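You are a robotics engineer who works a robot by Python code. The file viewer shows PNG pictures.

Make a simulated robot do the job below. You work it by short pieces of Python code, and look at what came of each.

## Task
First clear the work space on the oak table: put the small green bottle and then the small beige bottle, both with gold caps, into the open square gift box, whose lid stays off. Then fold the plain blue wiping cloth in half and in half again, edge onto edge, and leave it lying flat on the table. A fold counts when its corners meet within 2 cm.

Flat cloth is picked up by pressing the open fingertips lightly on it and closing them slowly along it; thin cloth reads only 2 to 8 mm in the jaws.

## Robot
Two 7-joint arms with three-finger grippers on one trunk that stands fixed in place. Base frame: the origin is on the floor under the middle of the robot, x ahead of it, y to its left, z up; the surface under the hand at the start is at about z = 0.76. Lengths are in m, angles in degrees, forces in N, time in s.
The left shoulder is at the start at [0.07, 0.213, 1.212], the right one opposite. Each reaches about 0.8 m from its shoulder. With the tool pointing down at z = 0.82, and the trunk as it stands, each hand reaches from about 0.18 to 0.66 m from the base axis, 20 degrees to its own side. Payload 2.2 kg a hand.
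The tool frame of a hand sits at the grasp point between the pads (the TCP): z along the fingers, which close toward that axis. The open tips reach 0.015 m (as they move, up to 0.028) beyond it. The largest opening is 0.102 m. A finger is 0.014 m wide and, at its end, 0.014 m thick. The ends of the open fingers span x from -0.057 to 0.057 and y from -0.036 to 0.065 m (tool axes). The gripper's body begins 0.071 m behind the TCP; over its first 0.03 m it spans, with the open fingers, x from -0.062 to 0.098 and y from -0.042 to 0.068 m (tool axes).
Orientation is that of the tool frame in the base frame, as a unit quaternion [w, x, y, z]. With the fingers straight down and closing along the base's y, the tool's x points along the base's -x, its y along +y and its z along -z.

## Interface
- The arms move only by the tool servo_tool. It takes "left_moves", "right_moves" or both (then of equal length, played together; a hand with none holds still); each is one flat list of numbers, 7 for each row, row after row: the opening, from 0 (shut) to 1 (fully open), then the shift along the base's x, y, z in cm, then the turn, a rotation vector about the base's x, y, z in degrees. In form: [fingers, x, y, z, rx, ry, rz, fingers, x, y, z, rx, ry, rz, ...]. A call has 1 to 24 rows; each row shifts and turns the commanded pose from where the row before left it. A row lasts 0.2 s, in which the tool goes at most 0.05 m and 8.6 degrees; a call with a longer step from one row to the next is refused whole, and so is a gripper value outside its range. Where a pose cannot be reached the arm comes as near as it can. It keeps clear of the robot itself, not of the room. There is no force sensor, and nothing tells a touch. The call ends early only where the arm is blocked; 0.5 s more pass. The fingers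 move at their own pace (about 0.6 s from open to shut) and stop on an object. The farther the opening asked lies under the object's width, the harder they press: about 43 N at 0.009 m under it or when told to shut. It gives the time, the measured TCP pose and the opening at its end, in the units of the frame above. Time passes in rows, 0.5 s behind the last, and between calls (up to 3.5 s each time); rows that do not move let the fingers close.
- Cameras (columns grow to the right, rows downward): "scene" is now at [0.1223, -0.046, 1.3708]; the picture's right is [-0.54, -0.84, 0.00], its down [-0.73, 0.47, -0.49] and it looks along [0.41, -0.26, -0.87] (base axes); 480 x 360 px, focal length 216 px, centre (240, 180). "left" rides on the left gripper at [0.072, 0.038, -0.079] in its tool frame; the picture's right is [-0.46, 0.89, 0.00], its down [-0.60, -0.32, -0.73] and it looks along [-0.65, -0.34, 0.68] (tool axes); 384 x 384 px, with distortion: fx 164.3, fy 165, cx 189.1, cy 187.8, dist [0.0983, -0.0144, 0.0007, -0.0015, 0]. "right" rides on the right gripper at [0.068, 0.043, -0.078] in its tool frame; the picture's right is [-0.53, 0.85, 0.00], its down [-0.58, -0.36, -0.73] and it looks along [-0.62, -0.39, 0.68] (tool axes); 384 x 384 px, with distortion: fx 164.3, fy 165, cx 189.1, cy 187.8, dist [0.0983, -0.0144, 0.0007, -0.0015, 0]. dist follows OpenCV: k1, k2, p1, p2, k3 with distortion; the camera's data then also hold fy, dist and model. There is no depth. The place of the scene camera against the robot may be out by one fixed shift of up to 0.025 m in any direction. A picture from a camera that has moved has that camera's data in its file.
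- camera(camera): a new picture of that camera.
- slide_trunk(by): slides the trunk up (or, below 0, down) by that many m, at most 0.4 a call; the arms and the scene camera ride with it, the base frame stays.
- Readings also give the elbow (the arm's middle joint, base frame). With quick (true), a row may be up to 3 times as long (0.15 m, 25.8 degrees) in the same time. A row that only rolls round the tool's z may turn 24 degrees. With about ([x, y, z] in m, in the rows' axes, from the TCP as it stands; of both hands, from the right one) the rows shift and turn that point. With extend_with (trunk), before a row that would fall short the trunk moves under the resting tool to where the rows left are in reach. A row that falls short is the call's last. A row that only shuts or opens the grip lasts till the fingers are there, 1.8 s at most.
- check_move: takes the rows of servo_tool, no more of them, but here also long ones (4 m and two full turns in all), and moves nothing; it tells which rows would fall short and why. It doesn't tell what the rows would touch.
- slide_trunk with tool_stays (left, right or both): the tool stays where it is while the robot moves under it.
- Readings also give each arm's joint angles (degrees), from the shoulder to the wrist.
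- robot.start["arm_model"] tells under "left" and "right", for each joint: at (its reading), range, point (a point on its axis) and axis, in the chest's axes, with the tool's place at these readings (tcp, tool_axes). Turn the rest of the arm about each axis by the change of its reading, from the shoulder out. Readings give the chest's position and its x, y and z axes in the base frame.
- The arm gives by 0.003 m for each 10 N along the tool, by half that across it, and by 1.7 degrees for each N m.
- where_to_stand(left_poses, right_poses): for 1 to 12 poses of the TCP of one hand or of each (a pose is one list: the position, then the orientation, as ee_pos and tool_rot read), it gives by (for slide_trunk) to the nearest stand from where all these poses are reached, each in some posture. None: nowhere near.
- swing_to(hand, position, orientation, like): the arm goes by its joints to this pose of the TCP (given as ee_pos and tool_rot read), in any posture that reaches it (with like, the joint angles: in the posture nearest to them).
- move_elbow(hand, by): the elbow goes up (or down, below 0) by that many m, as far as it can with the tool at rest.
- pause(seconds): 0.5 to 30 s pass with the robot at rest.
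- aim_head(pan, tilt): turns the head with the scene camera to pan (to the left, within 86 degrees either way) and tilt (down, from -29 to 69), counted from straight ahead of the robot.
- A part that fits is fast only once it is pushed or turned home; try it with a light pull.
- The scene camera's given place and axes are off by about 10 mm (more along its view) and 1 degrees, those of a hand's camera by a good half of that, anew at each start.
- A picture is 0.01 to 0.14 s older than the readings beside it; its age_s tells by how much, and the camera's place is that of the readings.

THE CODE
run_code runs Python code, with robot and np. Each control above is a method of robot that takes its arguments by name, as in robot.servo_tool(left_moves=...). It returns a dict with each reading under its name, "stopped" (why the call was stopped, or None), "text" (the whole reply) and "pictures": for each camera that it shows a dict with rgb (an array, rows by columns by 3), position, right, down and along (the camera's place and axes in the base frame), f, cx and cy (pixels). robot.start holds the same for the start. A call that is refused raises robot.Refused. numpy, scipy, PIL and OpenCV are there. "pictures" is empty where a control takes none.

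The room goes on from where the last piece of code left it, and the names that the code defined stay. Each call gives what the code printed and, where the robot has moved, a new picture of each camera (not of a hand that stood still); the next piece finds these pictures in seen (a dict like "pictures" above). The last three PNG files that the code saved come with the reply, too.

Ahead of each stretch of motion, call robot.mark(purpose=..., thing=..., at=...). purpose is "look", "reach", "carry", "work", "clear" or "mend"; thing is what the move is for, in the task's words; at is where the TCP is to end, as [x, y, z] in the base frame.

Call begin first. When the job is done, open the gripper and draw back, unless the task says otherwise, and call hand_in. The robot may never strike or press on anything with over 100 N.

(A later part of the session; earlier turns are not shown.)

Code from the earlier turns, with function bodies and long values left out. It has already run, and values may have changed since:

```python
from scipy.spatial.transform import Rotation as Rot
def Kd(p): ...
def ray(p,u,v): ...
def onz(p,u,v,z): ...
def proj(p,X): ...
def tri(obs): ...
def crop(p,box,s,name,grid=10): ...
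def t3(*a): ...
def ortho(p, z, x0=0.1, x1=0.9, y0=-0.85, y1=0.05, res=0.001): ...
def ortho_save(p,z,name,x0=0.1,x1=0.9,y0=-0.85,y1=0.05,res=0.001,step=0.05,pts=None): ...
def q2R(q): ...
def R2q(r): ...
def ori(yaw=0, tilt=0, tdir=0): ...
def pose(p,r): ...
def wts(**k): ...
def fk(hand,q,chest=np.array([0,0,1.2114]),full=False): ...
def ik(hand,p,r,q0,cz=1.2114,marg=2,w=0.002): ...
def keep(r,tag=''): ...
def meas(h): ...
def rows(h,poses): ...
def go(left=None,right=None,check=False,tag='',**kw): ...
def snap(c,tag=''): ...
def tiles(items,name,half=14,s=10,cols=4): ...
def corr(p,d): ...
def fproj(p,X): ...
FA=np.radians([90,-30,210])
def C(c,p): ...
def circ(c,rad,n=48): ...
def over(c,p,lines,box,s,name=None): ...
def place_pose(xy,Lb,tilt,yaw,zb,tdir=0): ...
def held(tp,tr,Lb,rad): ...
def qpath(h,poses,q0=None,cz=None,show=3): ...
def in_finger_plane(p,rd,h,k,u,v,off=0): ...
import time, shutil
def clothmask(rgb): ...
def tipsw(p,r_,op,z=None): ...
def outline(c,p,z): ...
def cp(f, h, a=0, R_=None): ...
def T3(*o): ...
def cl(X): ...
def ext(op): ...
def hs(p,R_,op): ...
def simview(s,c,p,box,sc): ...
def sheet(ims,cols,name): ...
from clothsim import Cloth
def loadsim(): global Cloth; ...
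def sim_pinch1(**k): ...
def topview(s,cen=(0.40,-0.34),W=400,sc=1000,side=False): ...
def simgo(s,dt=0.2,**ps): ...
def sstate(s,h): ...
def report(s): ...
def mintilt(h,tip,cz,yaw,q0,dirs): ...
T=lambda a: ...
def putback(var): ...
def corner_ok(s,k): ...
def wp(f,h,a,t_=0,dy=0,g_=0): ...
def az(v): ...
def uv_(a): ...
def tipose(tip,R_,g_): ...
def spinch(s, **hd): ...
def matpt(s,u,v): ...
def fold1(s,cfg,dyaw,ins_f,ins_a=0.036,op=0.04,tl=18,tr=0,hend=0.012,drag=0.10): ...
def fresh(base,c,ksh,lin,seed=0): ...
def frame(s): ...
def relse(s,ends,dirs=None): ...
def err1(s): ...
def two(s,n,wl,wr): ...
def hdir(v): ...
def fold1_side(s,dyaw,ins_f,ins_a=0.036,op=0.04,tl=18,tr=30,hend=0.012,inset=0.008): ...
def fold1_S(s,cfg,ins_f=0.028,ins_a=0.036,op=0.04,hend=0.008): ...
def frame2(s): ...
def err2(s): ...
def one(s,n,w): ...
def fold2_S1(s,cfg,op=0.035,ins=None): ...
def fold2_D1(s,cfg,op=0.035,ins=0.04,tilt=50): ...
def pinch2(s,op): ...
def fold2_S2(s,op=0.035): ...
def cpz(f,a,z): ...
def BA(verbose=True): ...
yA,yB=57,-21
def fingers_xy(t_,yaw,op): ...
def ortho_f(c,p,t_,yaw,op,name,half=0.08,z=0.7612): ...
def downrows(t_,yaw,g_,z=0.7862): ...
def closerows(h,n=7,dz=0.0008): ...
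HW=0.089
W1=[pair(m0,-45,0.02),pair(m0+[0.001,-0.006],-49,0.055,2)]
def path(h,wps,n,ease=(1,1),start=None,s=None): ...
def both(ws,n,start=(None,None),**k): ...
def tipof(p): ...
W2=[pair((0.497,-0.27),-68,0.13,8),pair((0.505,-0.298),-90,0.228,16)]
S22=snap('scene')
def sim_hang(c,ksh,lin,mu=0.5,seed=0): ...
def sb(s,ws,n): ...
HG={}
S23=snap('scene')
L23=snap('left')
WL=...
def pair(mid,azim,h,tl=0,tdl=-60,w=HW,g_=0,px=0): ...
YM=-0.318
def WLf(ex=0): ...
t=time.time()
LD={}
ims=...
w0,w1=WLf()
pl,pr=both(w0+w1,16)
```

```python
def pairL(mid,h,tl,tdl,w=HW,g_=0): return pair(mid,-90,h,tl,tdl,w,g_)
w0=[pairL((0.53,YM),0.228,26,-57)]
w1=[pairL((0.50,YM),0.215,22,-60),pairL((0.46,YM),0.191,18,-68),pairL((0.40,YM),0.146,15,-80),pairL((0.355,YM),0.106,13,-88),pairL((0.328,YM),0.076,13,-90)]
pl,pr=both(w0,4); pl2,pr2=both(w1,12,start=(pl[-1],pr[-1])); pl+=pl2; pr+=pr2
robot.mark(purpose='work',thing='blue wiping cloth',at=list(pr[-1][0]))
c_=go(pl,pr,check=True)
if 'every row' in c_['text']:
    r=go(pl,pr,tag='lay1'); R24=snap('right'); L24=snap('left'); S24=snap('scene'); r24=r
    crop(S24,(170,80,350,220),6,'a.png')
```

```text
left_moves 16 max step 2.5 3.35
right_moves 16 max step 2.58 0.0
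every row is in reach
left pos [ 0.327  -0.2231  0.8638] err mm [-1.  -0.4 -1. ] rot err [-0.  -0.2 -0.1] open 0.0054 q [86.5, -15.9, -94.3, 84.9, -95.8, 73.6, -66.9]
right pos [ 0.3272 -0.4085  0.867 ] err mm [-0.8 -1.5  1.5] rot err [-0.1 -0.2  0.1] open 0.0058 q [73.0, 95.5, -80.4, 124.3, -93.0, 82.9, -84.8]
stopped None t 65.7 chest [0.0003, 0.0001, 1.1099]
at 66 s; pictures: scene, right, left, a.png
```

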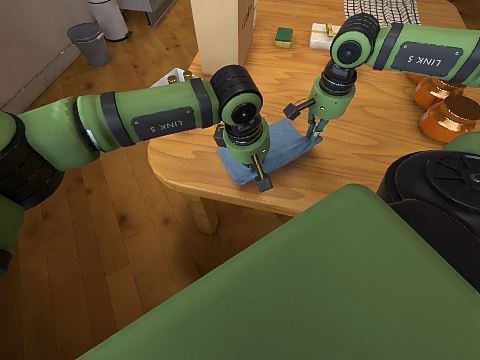

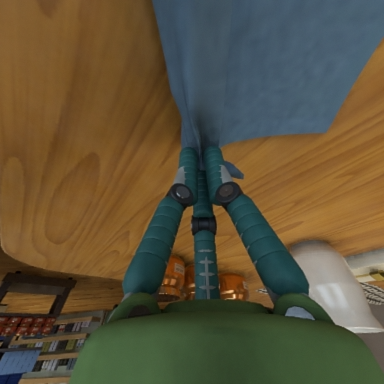

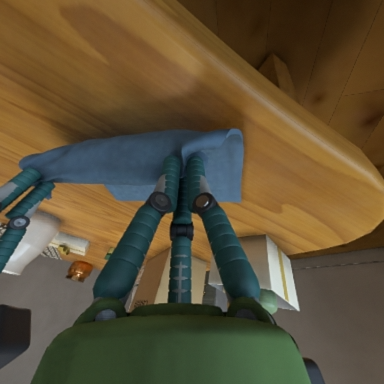

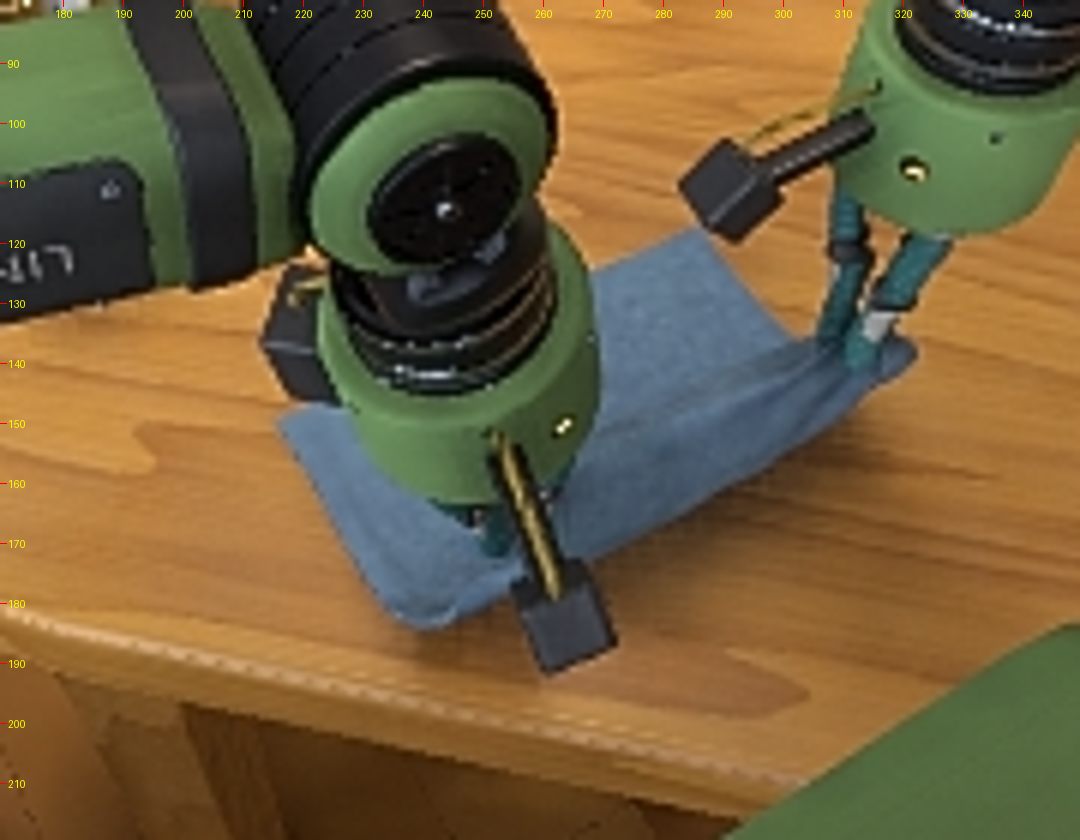

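```python
tiles([(S24,215.5,149.8),(L24,241,201.5),(S24,286,117),(R24,326,132),(L24,116,200),(S24,240,184.5),(L24,240,128),(R24,244,177)],'a.png')
for nm,o in (('D',[('scene',S24,215.5,149.8),('left',L24,241,201.5)]),('C',[('scene',S24,286,117),('right',R24,326,132),('left',L24,116,200)])):
    print(nm,T3(*o),[onz(C(c,p),u,v,0.7612) for c,p,u,v in o])
ims=[ortho_save(C(c,p),0.7612,None,0.25,0.55,-0.52,-0.12,0.0006) for c,p in(('scene',S24),('left',L24),('right',R24))]; sheet(ims,2,'b.png')
```

```text
D (array([ 0.4744, -0.1923,  0.7666]), [0.0006, 0.0006]) [array([ 0.4778, -0.1932,  0.7612]), array([ 0.4821, -0.1934,  0.7612])]
C (array([ 0.4674, -0.4499,  0.767 ]), [0.0007, 0.0013, 0.0011]) [array([ 0.471 , -0.4535,  0.7612]), array([ 0.471 , -0.4549,  0.7612]), array([ 0.4764, -0.4593,  0.7612])]
at 66 s; pictures: a.png, b.png
```

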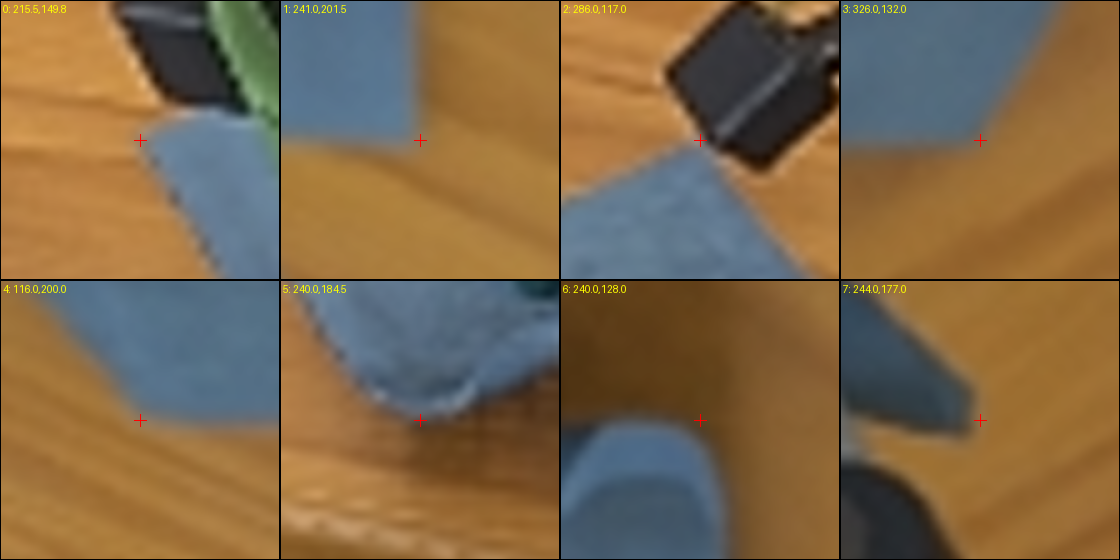

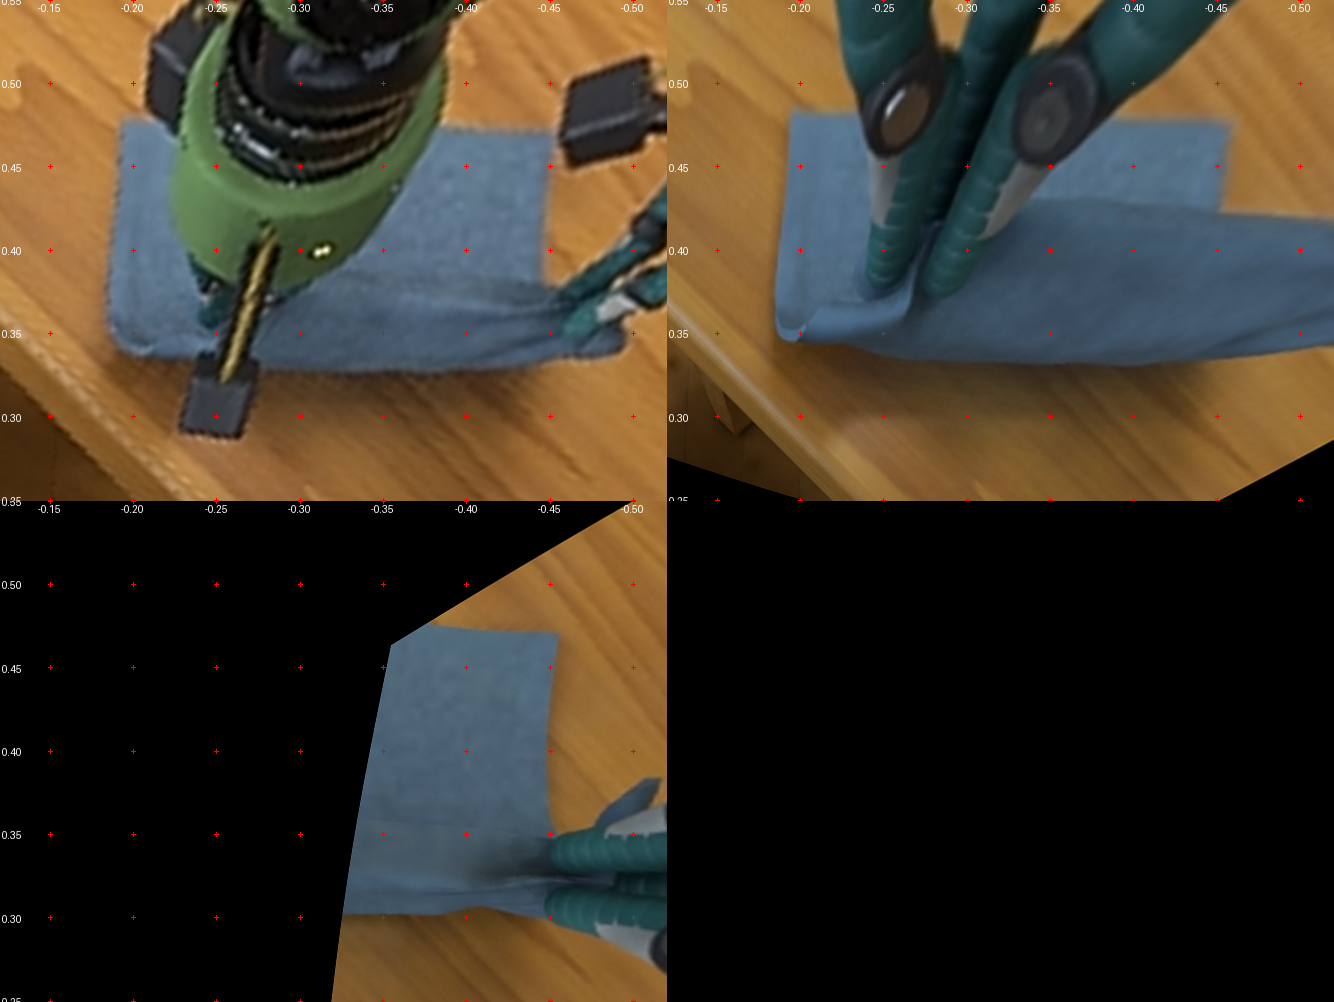

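```python
def pair2(tl_,tr_,h,tl,tdl,g_=0,azim=-91.5):
    dy=azim+44.8
    return tipose([tl_[0],tl_[1],0.7615+h],ori(yA+dy,tl,tdl),g_),tipose([tr_[0],tr_[1],0.7615+h],ori(yB+dy),g_)
w2=[pair2((0.362,-0.230),(0.358,-0.408),0.072,13,-84),pair2((0.405,-0.2315),(0.397,-0.4095),0.05,14,-76),pair2((0.431,-0.2325),(0.420,-0.4105),0.026,15,-71),pair2((0.440,-0.233),(0.428,-0.411),0.011,15,-70)]
pl,pr=both(w2,9)
robot.mark(purpose='work',thing='blue wiping cloth',at=list(pr[-1][0]))
c_=go(pl,pr,check=True)
if 'every row' in c_['text']:
    r=go(pl,pr,tag='fold1 end'); R25=snap('right'); L25=snap('left'); S25=snap('scene'); r25=r
    crop(S25,(170,80,350,220),6,'a.png')
    ims=[ortho_save(C(c,p),0.763,None,0.25,0.55,-0.52,-0.12,0.0006) for c,p in(('scene',S25),('left',L25),('right',R25))]; sheet(ims,2,'b.png')
```

```text
left_moves 9 max step 1.94 1.07
right_moves 9 max step 1.85 0.63
every row is in reach
left pos [ 0.4378 -0.2263  0.7995] err mm [ 0.3 -0.1 -0. ] rot err [-0.   0.4  0.1] open 0.0054 q [79.0, -18.9, -99.0, 58.7, -98.3, 65.3, -90.0]
right pos [ 0.426  -0.4121  0.801 ] err mm [-2.  -1.1  0.5] rot err [ 0.1 -0.1  0. ] open 0.0058 q [69.3, 75.4, -83.9, 99.2, -97.5, 77.0, -88.0]
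stopped None t 68.0 chest [0.0002, 0.0006, 1.113]
at 68 s; pictures: scene, right, left, a.png, b.png
```

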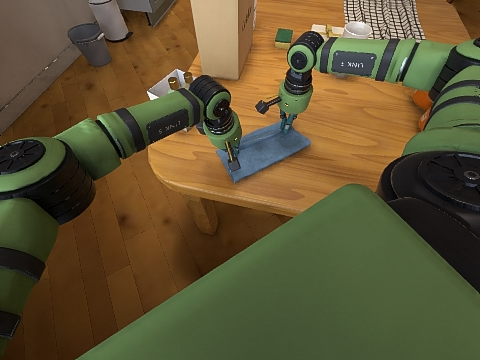

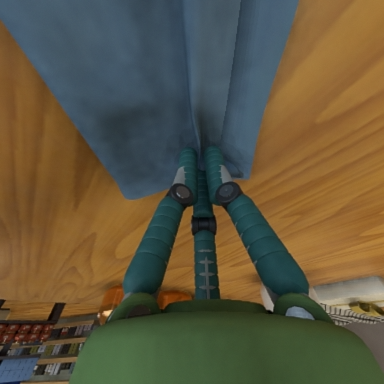

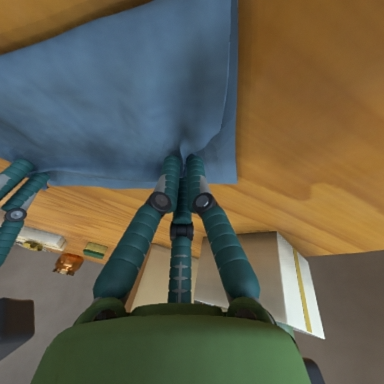

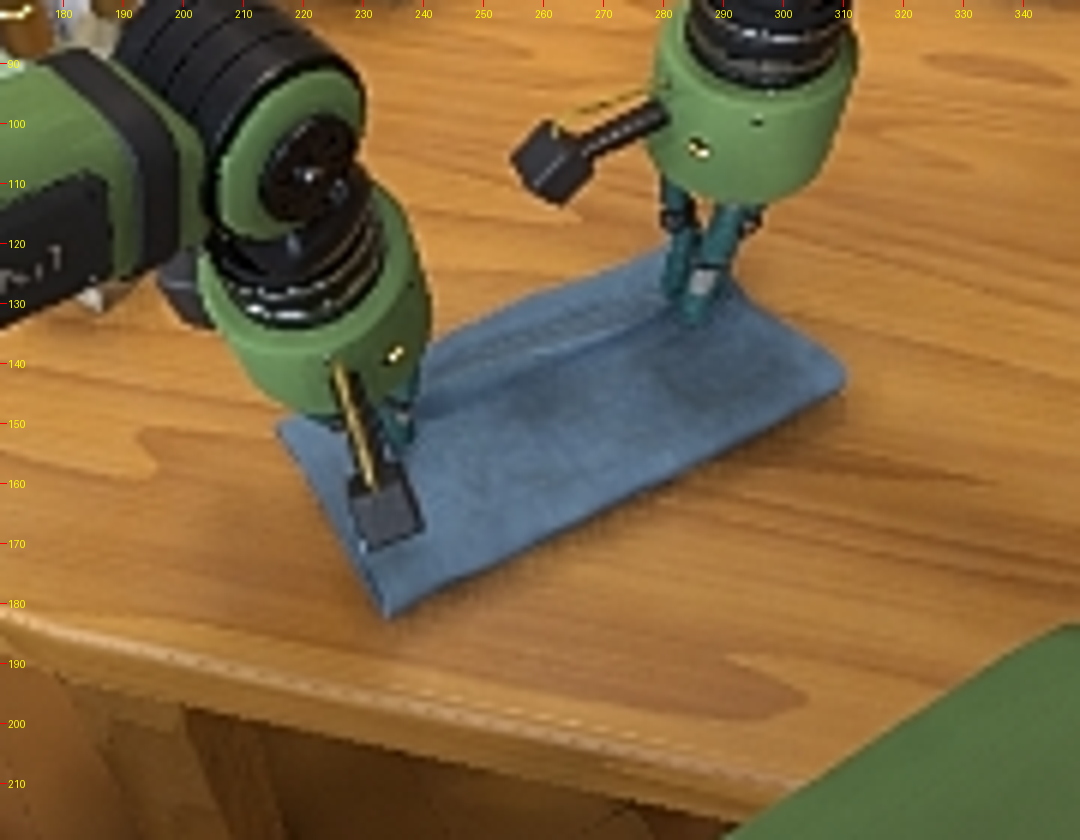

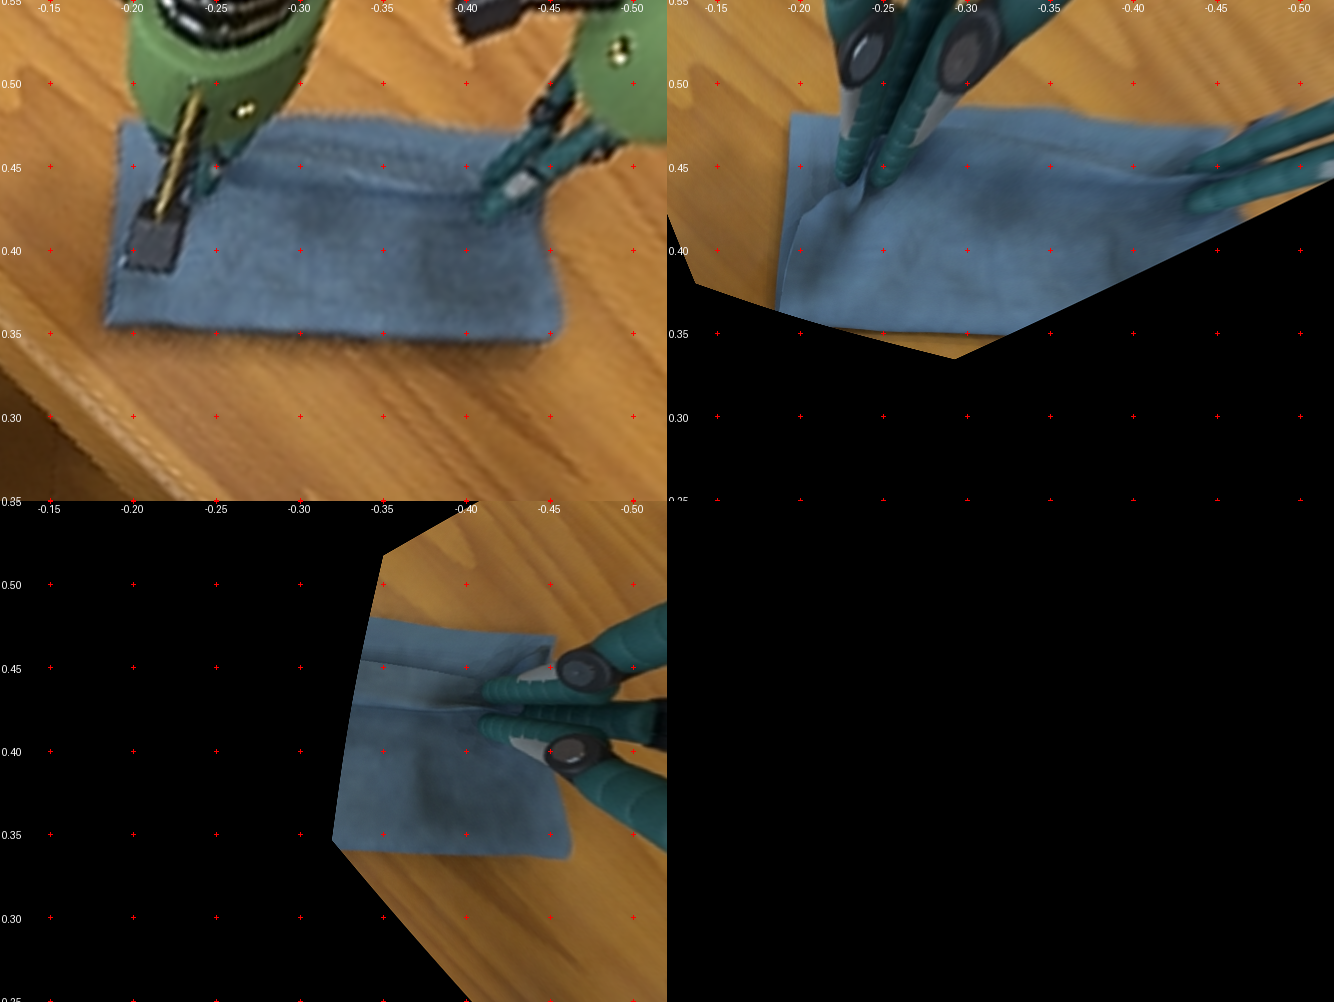

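```python
aL,aR=(0.4425,-0.233),(0.436,-0.4105)
def P2(hl,hr,g_,dl=(0,0),dr=(0,0)):
    a=pair2(np.add(aL,dl),np.add(aR,dr),hl,15,-70,g_)[0]; b_=pair2(np.add(aL,dl),np.add(aR,dr),hr,15,-70,g_)[1]; return a,b_
seq=[P2(0.010,0.009,0,(-0.001,0),(-0.003,0)),P2(0.009,0.007,0),P2(0.0095,0.0075,0.14),P2(0.011,0.008,0.26),P2(0.013,0.010,0.38),P2(0.02,0.017,0.42),P2(0.04,0.037,0.42,(0,0.002)),P2(0.065,0.06,0.42,(-0.003,0.015)),P2(0.08,0.07,0.42,(-0.006,0.03))]
pl=[s_[0] for s_ in seq]; pr=[s_[1] for s_ in seq]
robot.mark(purpose='clear',thing='blue wiping cloth',at=list(pr[-1][0]))
r=go(pl,pr,tag='fold1 released'); R26=snap('right'); L26=snap('left'); S26=snap('scene'); r26=r
crop(S26,(170,80,350,220),6,'a.png')
ims=[ortho_save(C(c,p),0.764,None,0.25,0.55,-0.52,-0.12,0.0006) for c,p in(('scene',S26),('left',L26),('right',R26))]; sheet(ims,2,'b.png')
```

```text
left pos [ 0.4335 -0.1969  0.8675] err mm [-0.5 -0.7 -1. ] rot err [-0.3 -0.1  0.2] open 0.0413 q [87.2, -10.5, -94.4, 74.0, -95.7, 70.7, -84.0]
right pos [ 0.4351 -0.4111  0.861 ] err mm [-0.9 -0.6  1.5] rot err [-0.1 -0.1  0.1] open 0.0405 q [78.5, 76.0, -83.7, 100.2, -93.6, 85.7, -88.3]
stopped None t 70.6 chest [-0.0004, -0.0008, 1.1134]
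at 71 s; pictures: scene, right, left, a.png, b.png
```

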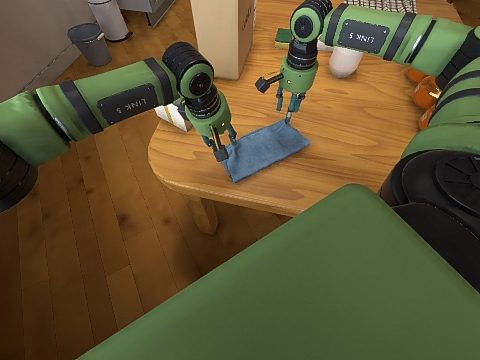

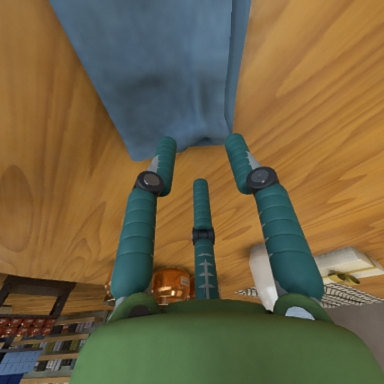

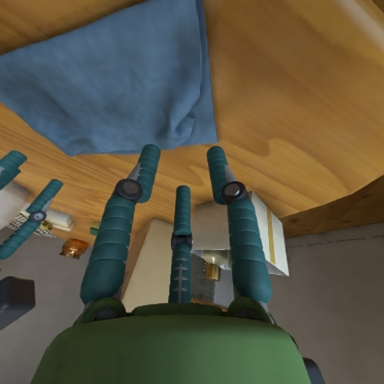

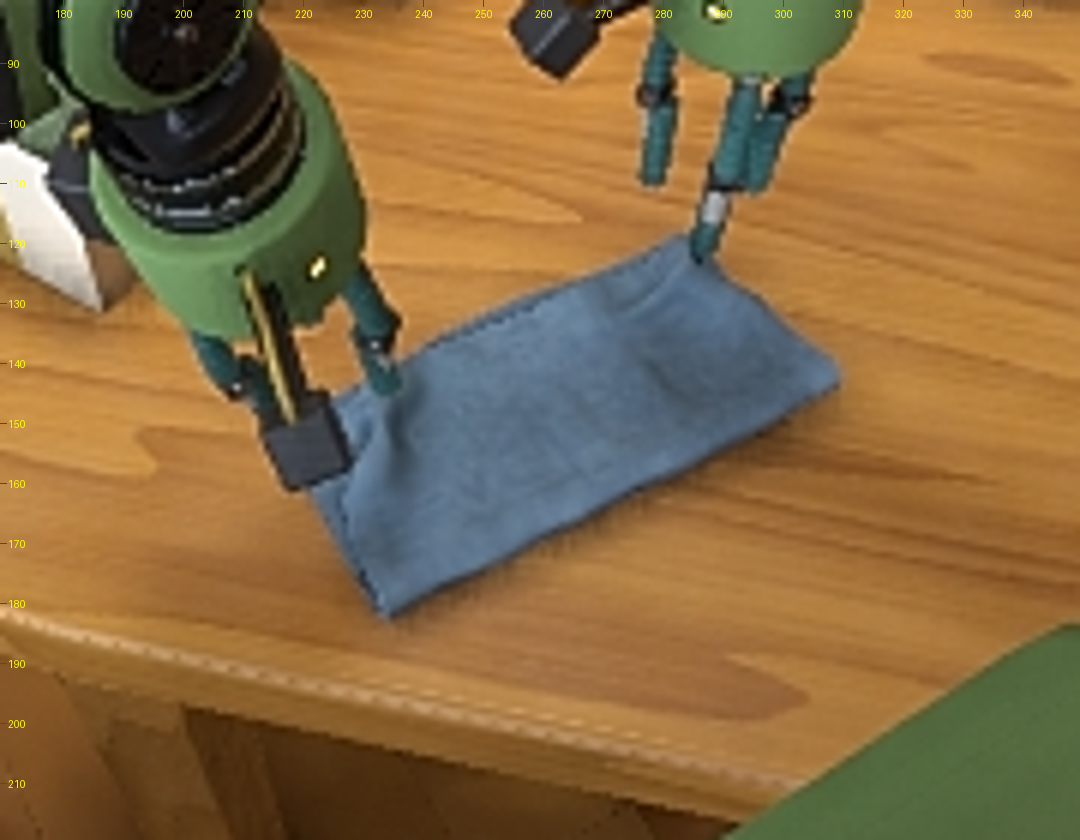

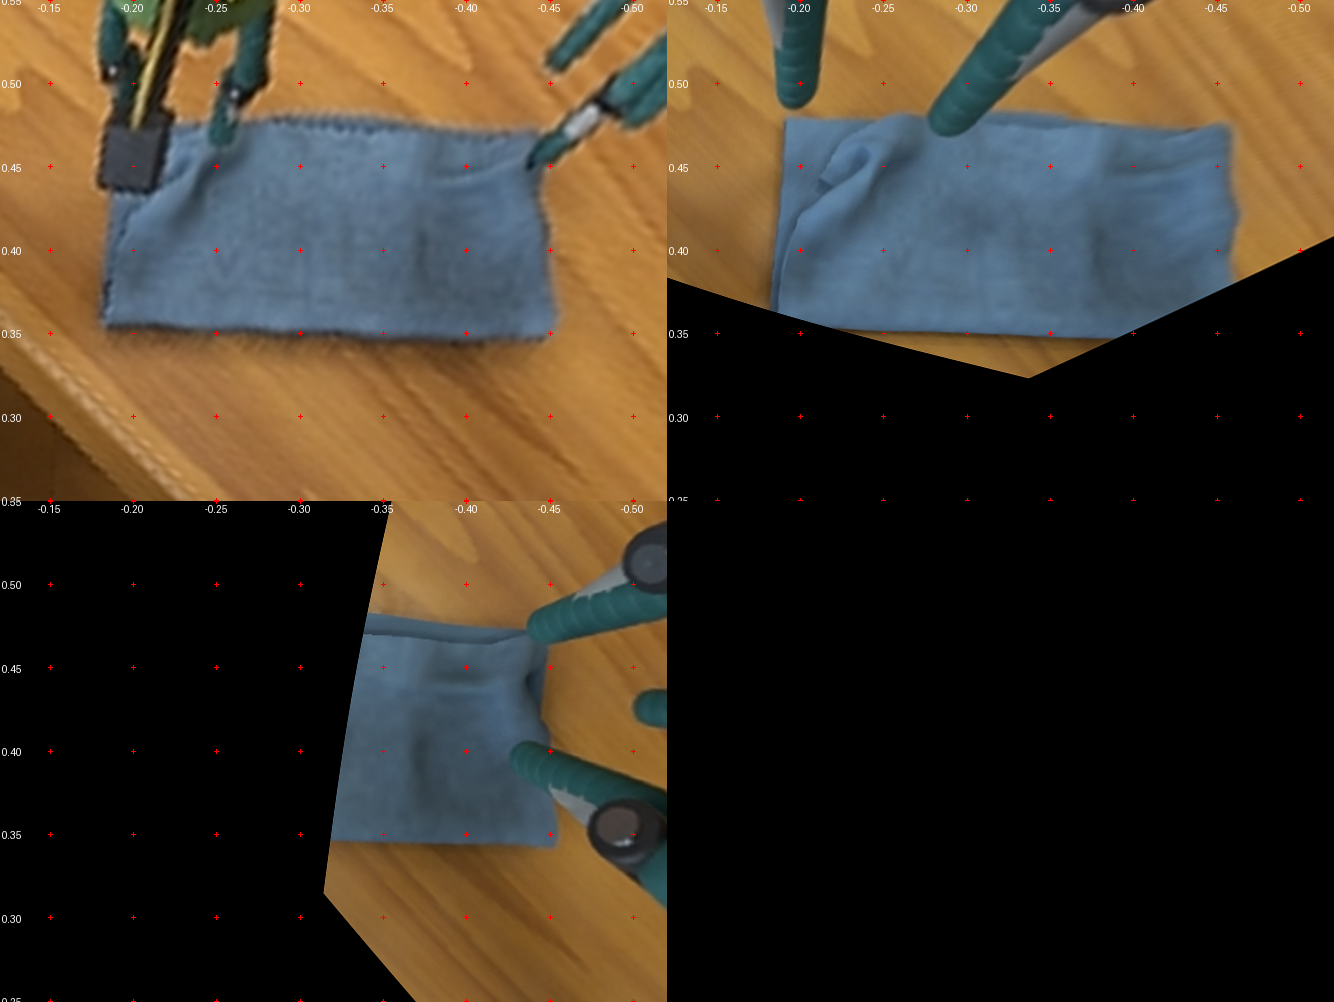

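```python
def enh(p,box,s,name,gain=2.2):
    q=dict(p); f=p['rgb'].astype(float); m=f[box[1]:box[3],box[0]:box[2]]; mk=m[...,2]>m[...,0]+15; mu_=m[mk].mean(0) if mk.any() else m.mean((0,1))
    q['rgb']=np.clip((f-mu_)*gain+mu_*1.15,0,255).astype(np.uint8); return crop(q,box,s,name)
enh(L26,(120,60,240,170),9,'a.png'); enh(R26,(150,80,260,170),9,'b.png'); enh(L25,(150,100,260,200),9,'c.png')
```

```text
at 71 s; pictures: a.png, b.png, c.png
```

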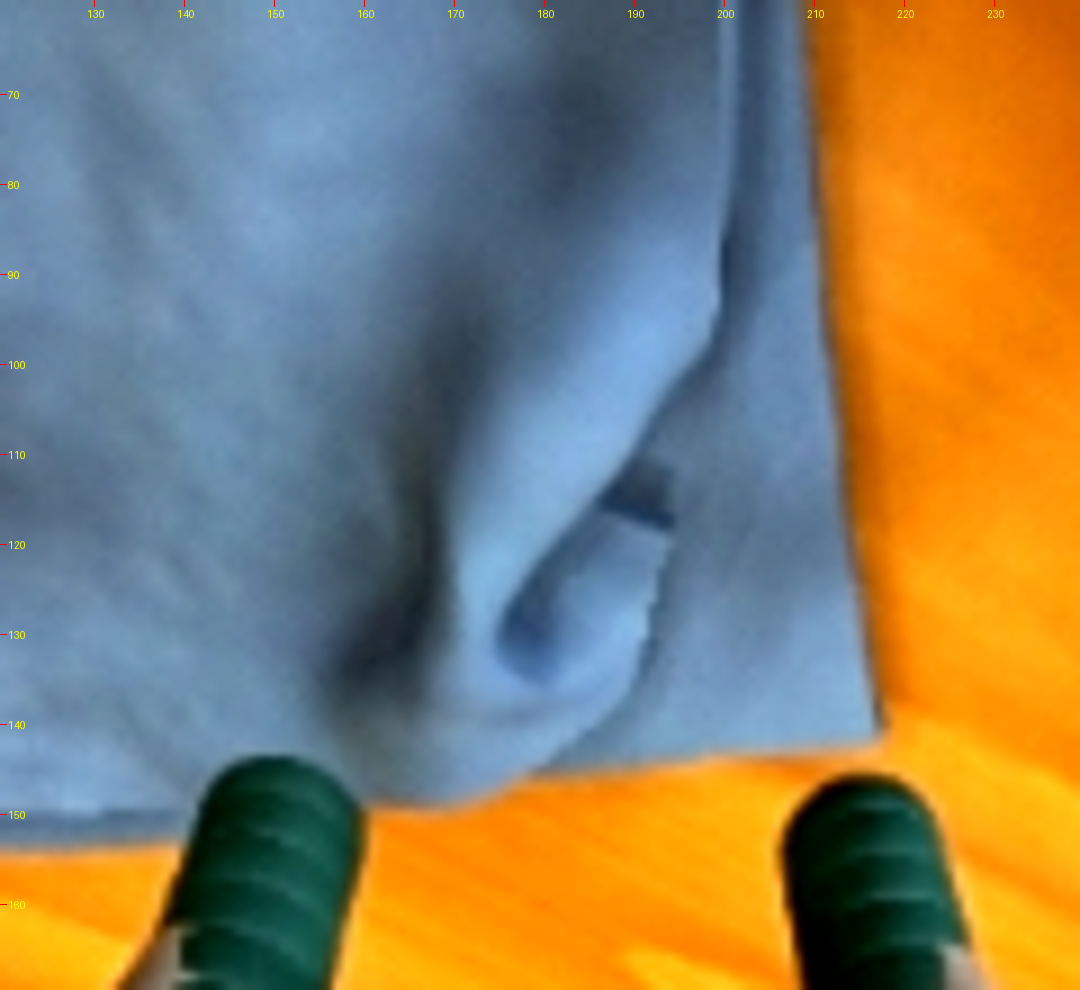

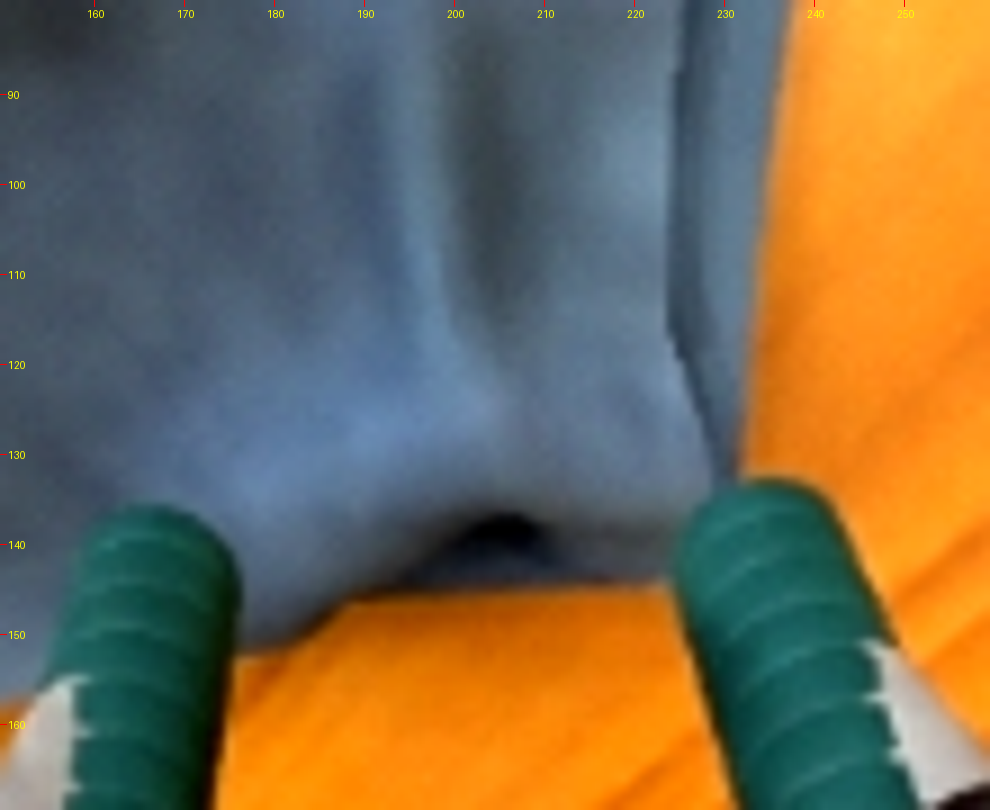

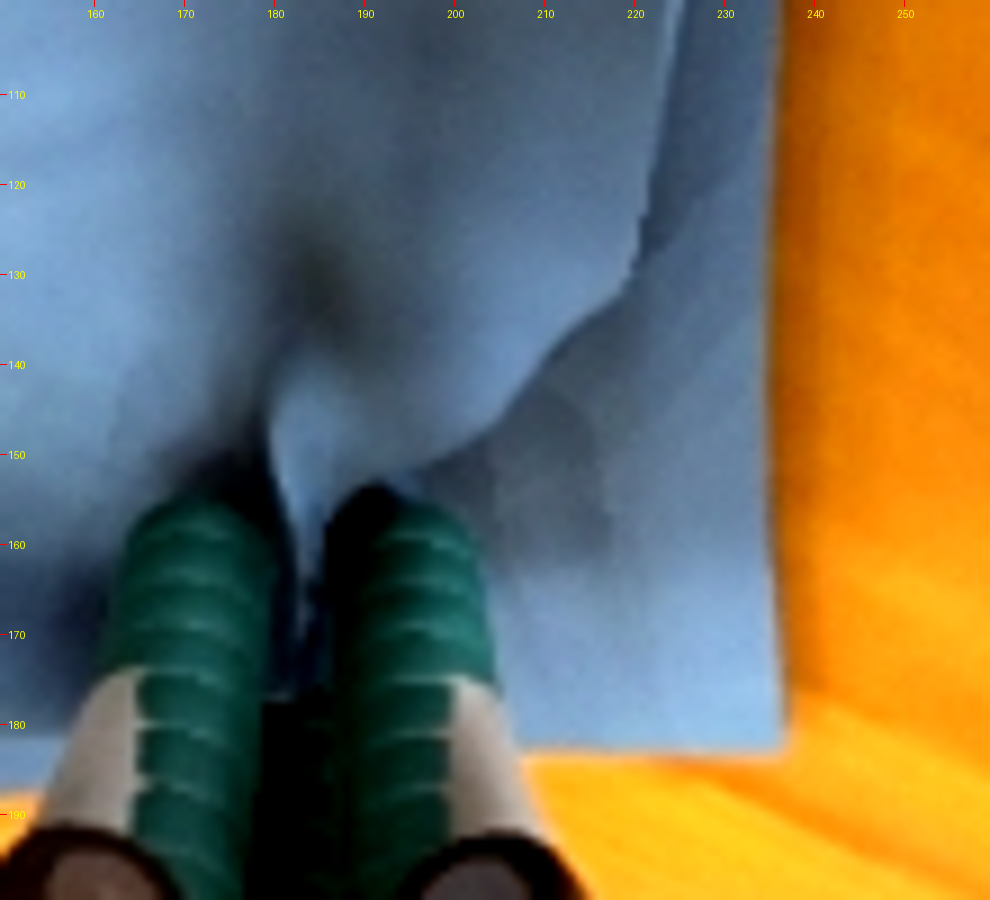

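```python
qL_=C('left',L26); print(qL_['position'])
for nm,u,v in(('tip',194,118.5),('inner',186,116),('edge1',191,133),('edge2',187,139),('kink',198.5,97),('ridge top',172,130),('D',217.5,142)):
    print(nm,onz(qL_,u,v,0.7615),onz(qL_,u,v,0.770),onz(qL_,u,v,0.778))
S27=snap('scene'); enh(S27,(205,130,255,190),16,'a.png',1.8)
print(proj(C('scene',S27),[onz(qL_,194,118.5,z) for z in(0.762,0.77,0.778)]), proj(C('scene',S27),[onz(qL_,198.5,97,z) for z in(0.762,0.77,0.778)]))
```

```text
[ 0.3449 -0.1475  0.9331]
tip [ 0.4446 -0.2124  0.7615] [ 0.4397 -0.2092  0.77  ] [ 0.435  -0.2061  0.778 ]
inner [ 0.4399 -0.2208  0.7615] [ 0.4352 -0.2171  0.77  ] [ 0.4308 -0.2137  0.778 ]
edge1 [ 0.4627 -0.2219  0.7615] [ 0.4568 -0.2182  0.77  ] [ 0.4513 -0.2148  0.778 ]
edge2 [ 0.4706 -0.2302  0.7615] [ 0.4644 -0.2261  0.77  ] [ 0.4585 -0.2222  0.778 ]
kink [ 0.4231 -0.2009  0.7615] [ 0.4192 -0.1983  0.77  ] [ 0.4156 -0.1958  0.778 ]
ridge top [ 0.4544 -0.2453  0.7615] [ 0.449  -0.2404  0.77  ] [ 0.4439 -0.2359  0.778 ]
D [ 0.4815 -0.1915  0.7615] [ 0.4747 -0.1893  0.77  ] [ 0.4683 -0.1873  0.778 ]
[[226.7117 155.3781]
 [226.481  155.3534]
 [226.2431 155.3279]] [[227.0725 162.2515]
 [226.8259 162.0019]
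 [226.5718 161.7448]]
at 71 s; pictures: a.png
```

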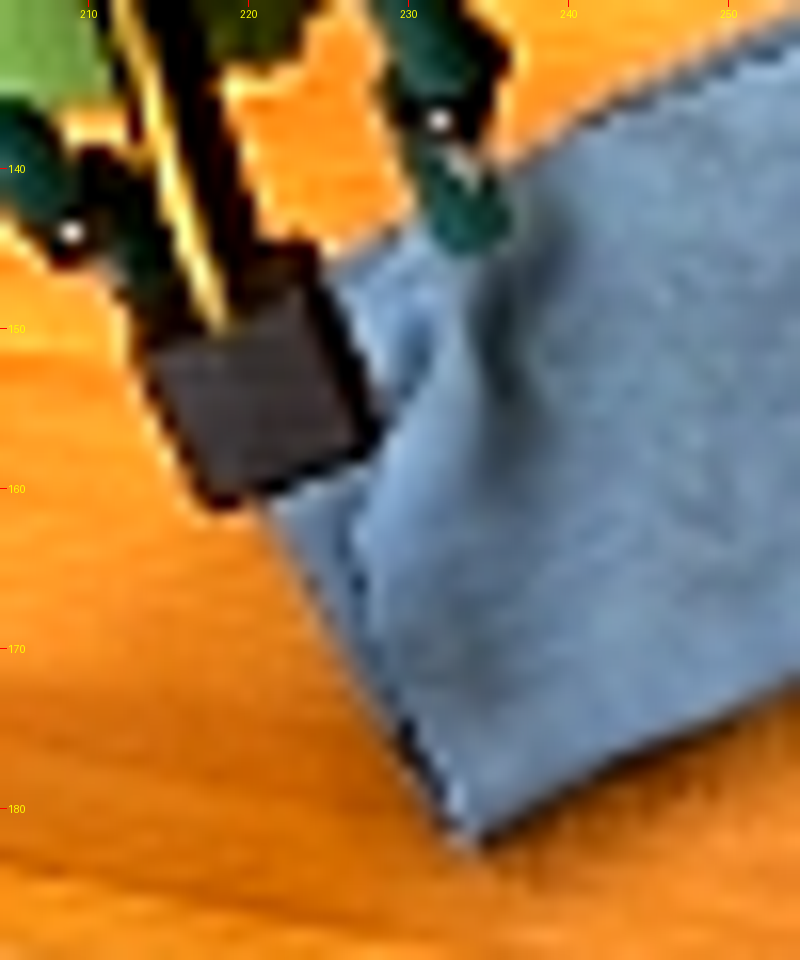

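```python
def fpose(pt,R_,g_,k=0):
    op=g_*0.102-0.0015; rho=op/2+0.007
    return (np.array(pt,float)-R_.apply([rho*np.cos(FA[k]),rho*np.sin(FA[k]),0.028]),R_,g_)
RF=ori(10,25,-80)
hv=fpose([0.443,-0.216,0.792],RF,0.42)
robot.mark(purpose='mend',thing='blue wiping cloth',at=list(hv[0]))
pl=path('left',[hv],5); c_=go(pl,check=True); print(tipsw(hv[0],RF,0.041))
if 'every row' in c_['text']:
    r=go(pl,tag='above rumple'); L28=snap('left'); S28=snap('scene'); r28=r
    enh(L28,(140,80,280,210),8,'a.png'); enh(S28,(205,130,255,190),16,'b.png',1.8)
```

```text
left_moves 5 max step 1.31 2.63
every row is in reach
[[ 0.443  -0.2162  0.7921]
 [ 0.4261 -0.2571  0.8095]
 [ 0.473  -0.2488  0.8095]]
left pos [ 0.4465 -0.2276  0.8292] err mm [1.2 1.4 0.1] rot err [ 0.3  0.1 -0.1] open 0.0413 q [79.4, -11.3, -94.7, 67.8, -98.6, 59.0, -90.1]
stopped None t 72.0 chest [-0.0004, -0.0007, 1.1134]
at 72 s; pictures: scene, left, a.png, b.png
```

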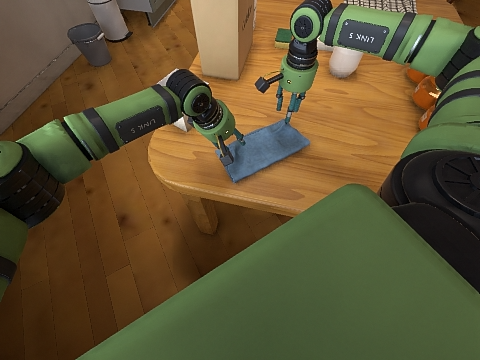

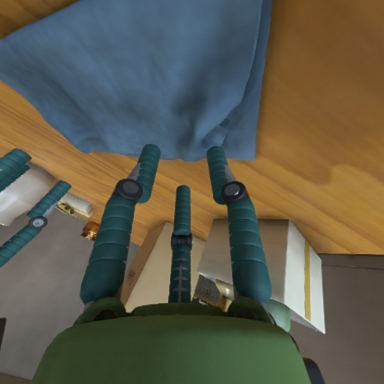

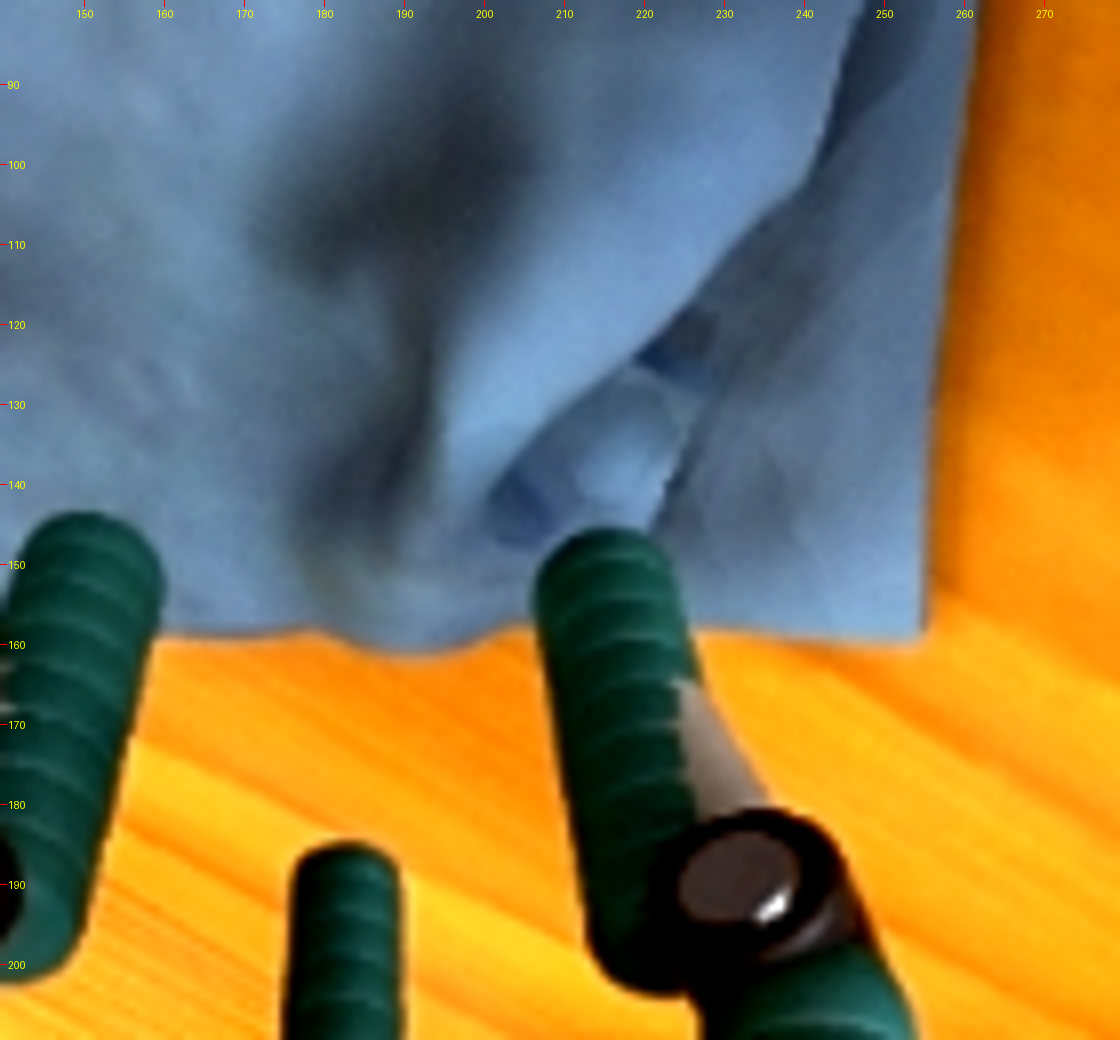

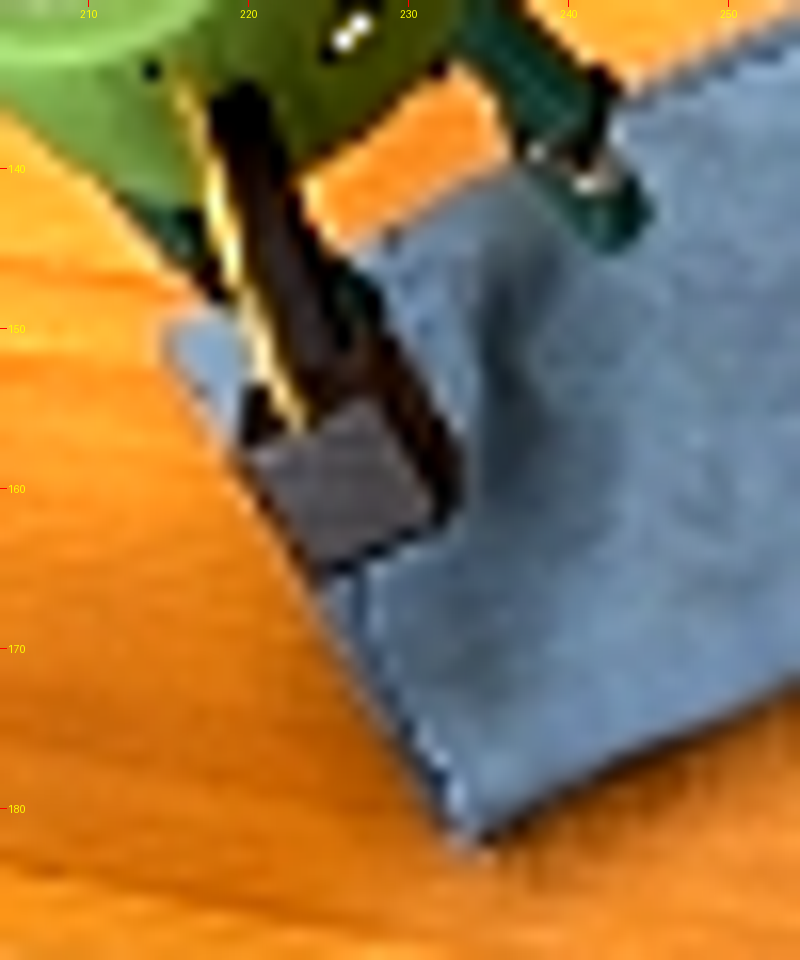

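```python
pt=np.array([0.446,-0.2205,0.7645])
pl=[fpose(pt+d_,RF,0.42) for d_ in([0,0.003,0.016],[0,0.001,0.005],[0,0,0])]
robot.mark(purpose='mend',thing='blue wiping cloth',at=list(pl[-1][0]))
r=go(pl,tag='press rumple'); L29=snap('left'); S29=snap('scene'); r29=r
enh(L29,(150,80,290,210),8,'a.png'); print(tipsw(*meas('left'),0.0413))
```

```text
left pos [ 0.4482 -0.2334  0.8022] err mm [-0.1  0.1  0.6] rot err [ 0.3  0.1 -0.1] open 0.0413 q [76.5, -13.2, -96.2, 63.2, -99.4, 56.8, -92.5]
stopped None t 73.0 chest [-0.0009, 0.0, 1.1141]
[[ 0.4459 -0.2202  0.7652]
 [ 0.4287 -0.2614  0.7826]
 [ 0.4759 -0.2532  0.7825]]
at 73 s; pictures: scene, left, a.png
```

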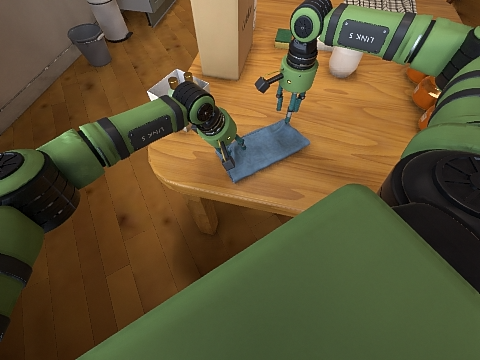

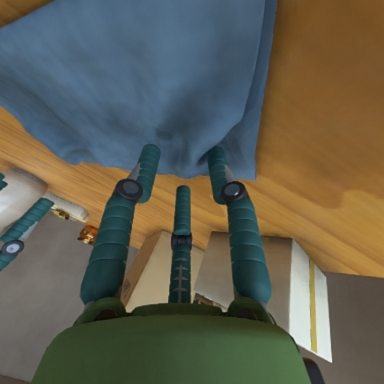

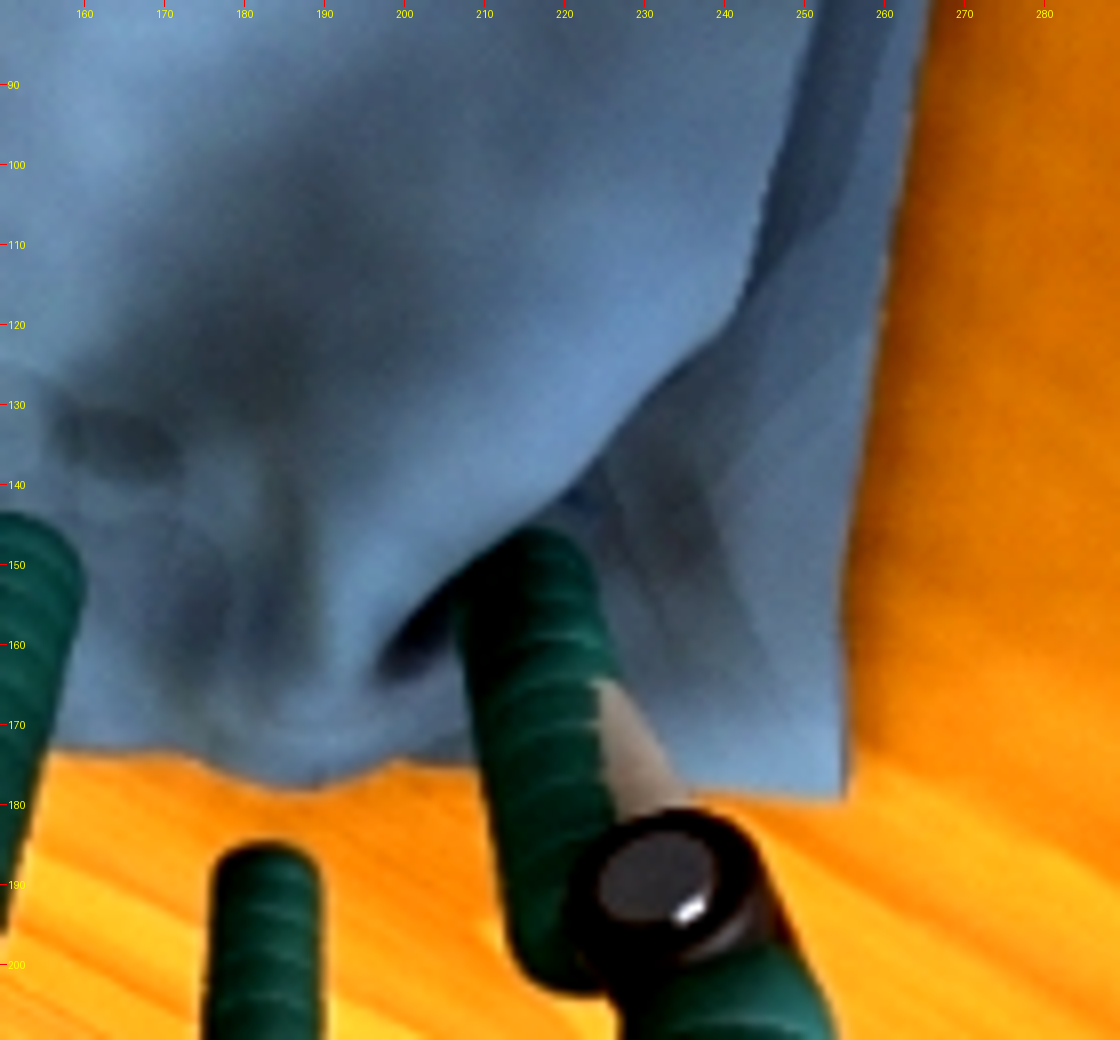

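```python
pl=[fpose(pt+d_,RF,0.42) for d_ in([0,0,-0.0012],[0.004,0.002,-0.0012],[0.010,0.005,-0.0012],[0.016,0.009,-0.0012])]
r=go(pl,tag='stroke1'); L30=snap('left'); S30=snap('scene'); r30=r
enh(L30,(150,80,290,210),8,'a.png'); print(tipsw(*meas('left'),0.0413))
sheet([ortho_save(C('left',p),0.763,None,0.36,0.52,-0.31,-0.15,0.0003,step=0.02) for p in(L29,L30)],2,'b.png')
```

```text
left pos [ 0.4649 -0.2253  0.8011] err mm [ 0.6 -0.8  0.7] rot err [ 0.3  0.2 -0.1] open 0.0413 q [76.1, -12.6, -95.4, 60.4, -97.8, 56.7, -96.6]
stopped None t 74.3 chest [-0.0006, -0.0005, 1.1139]
[[ 0.4625 -0.2121  0.7641]
 [ 0.4454 -0.2533  0.7815]
 [ 0.4926 -0.2451  0.7814]]
at 74 s; pictures: scene, left, a.png, b.png
```

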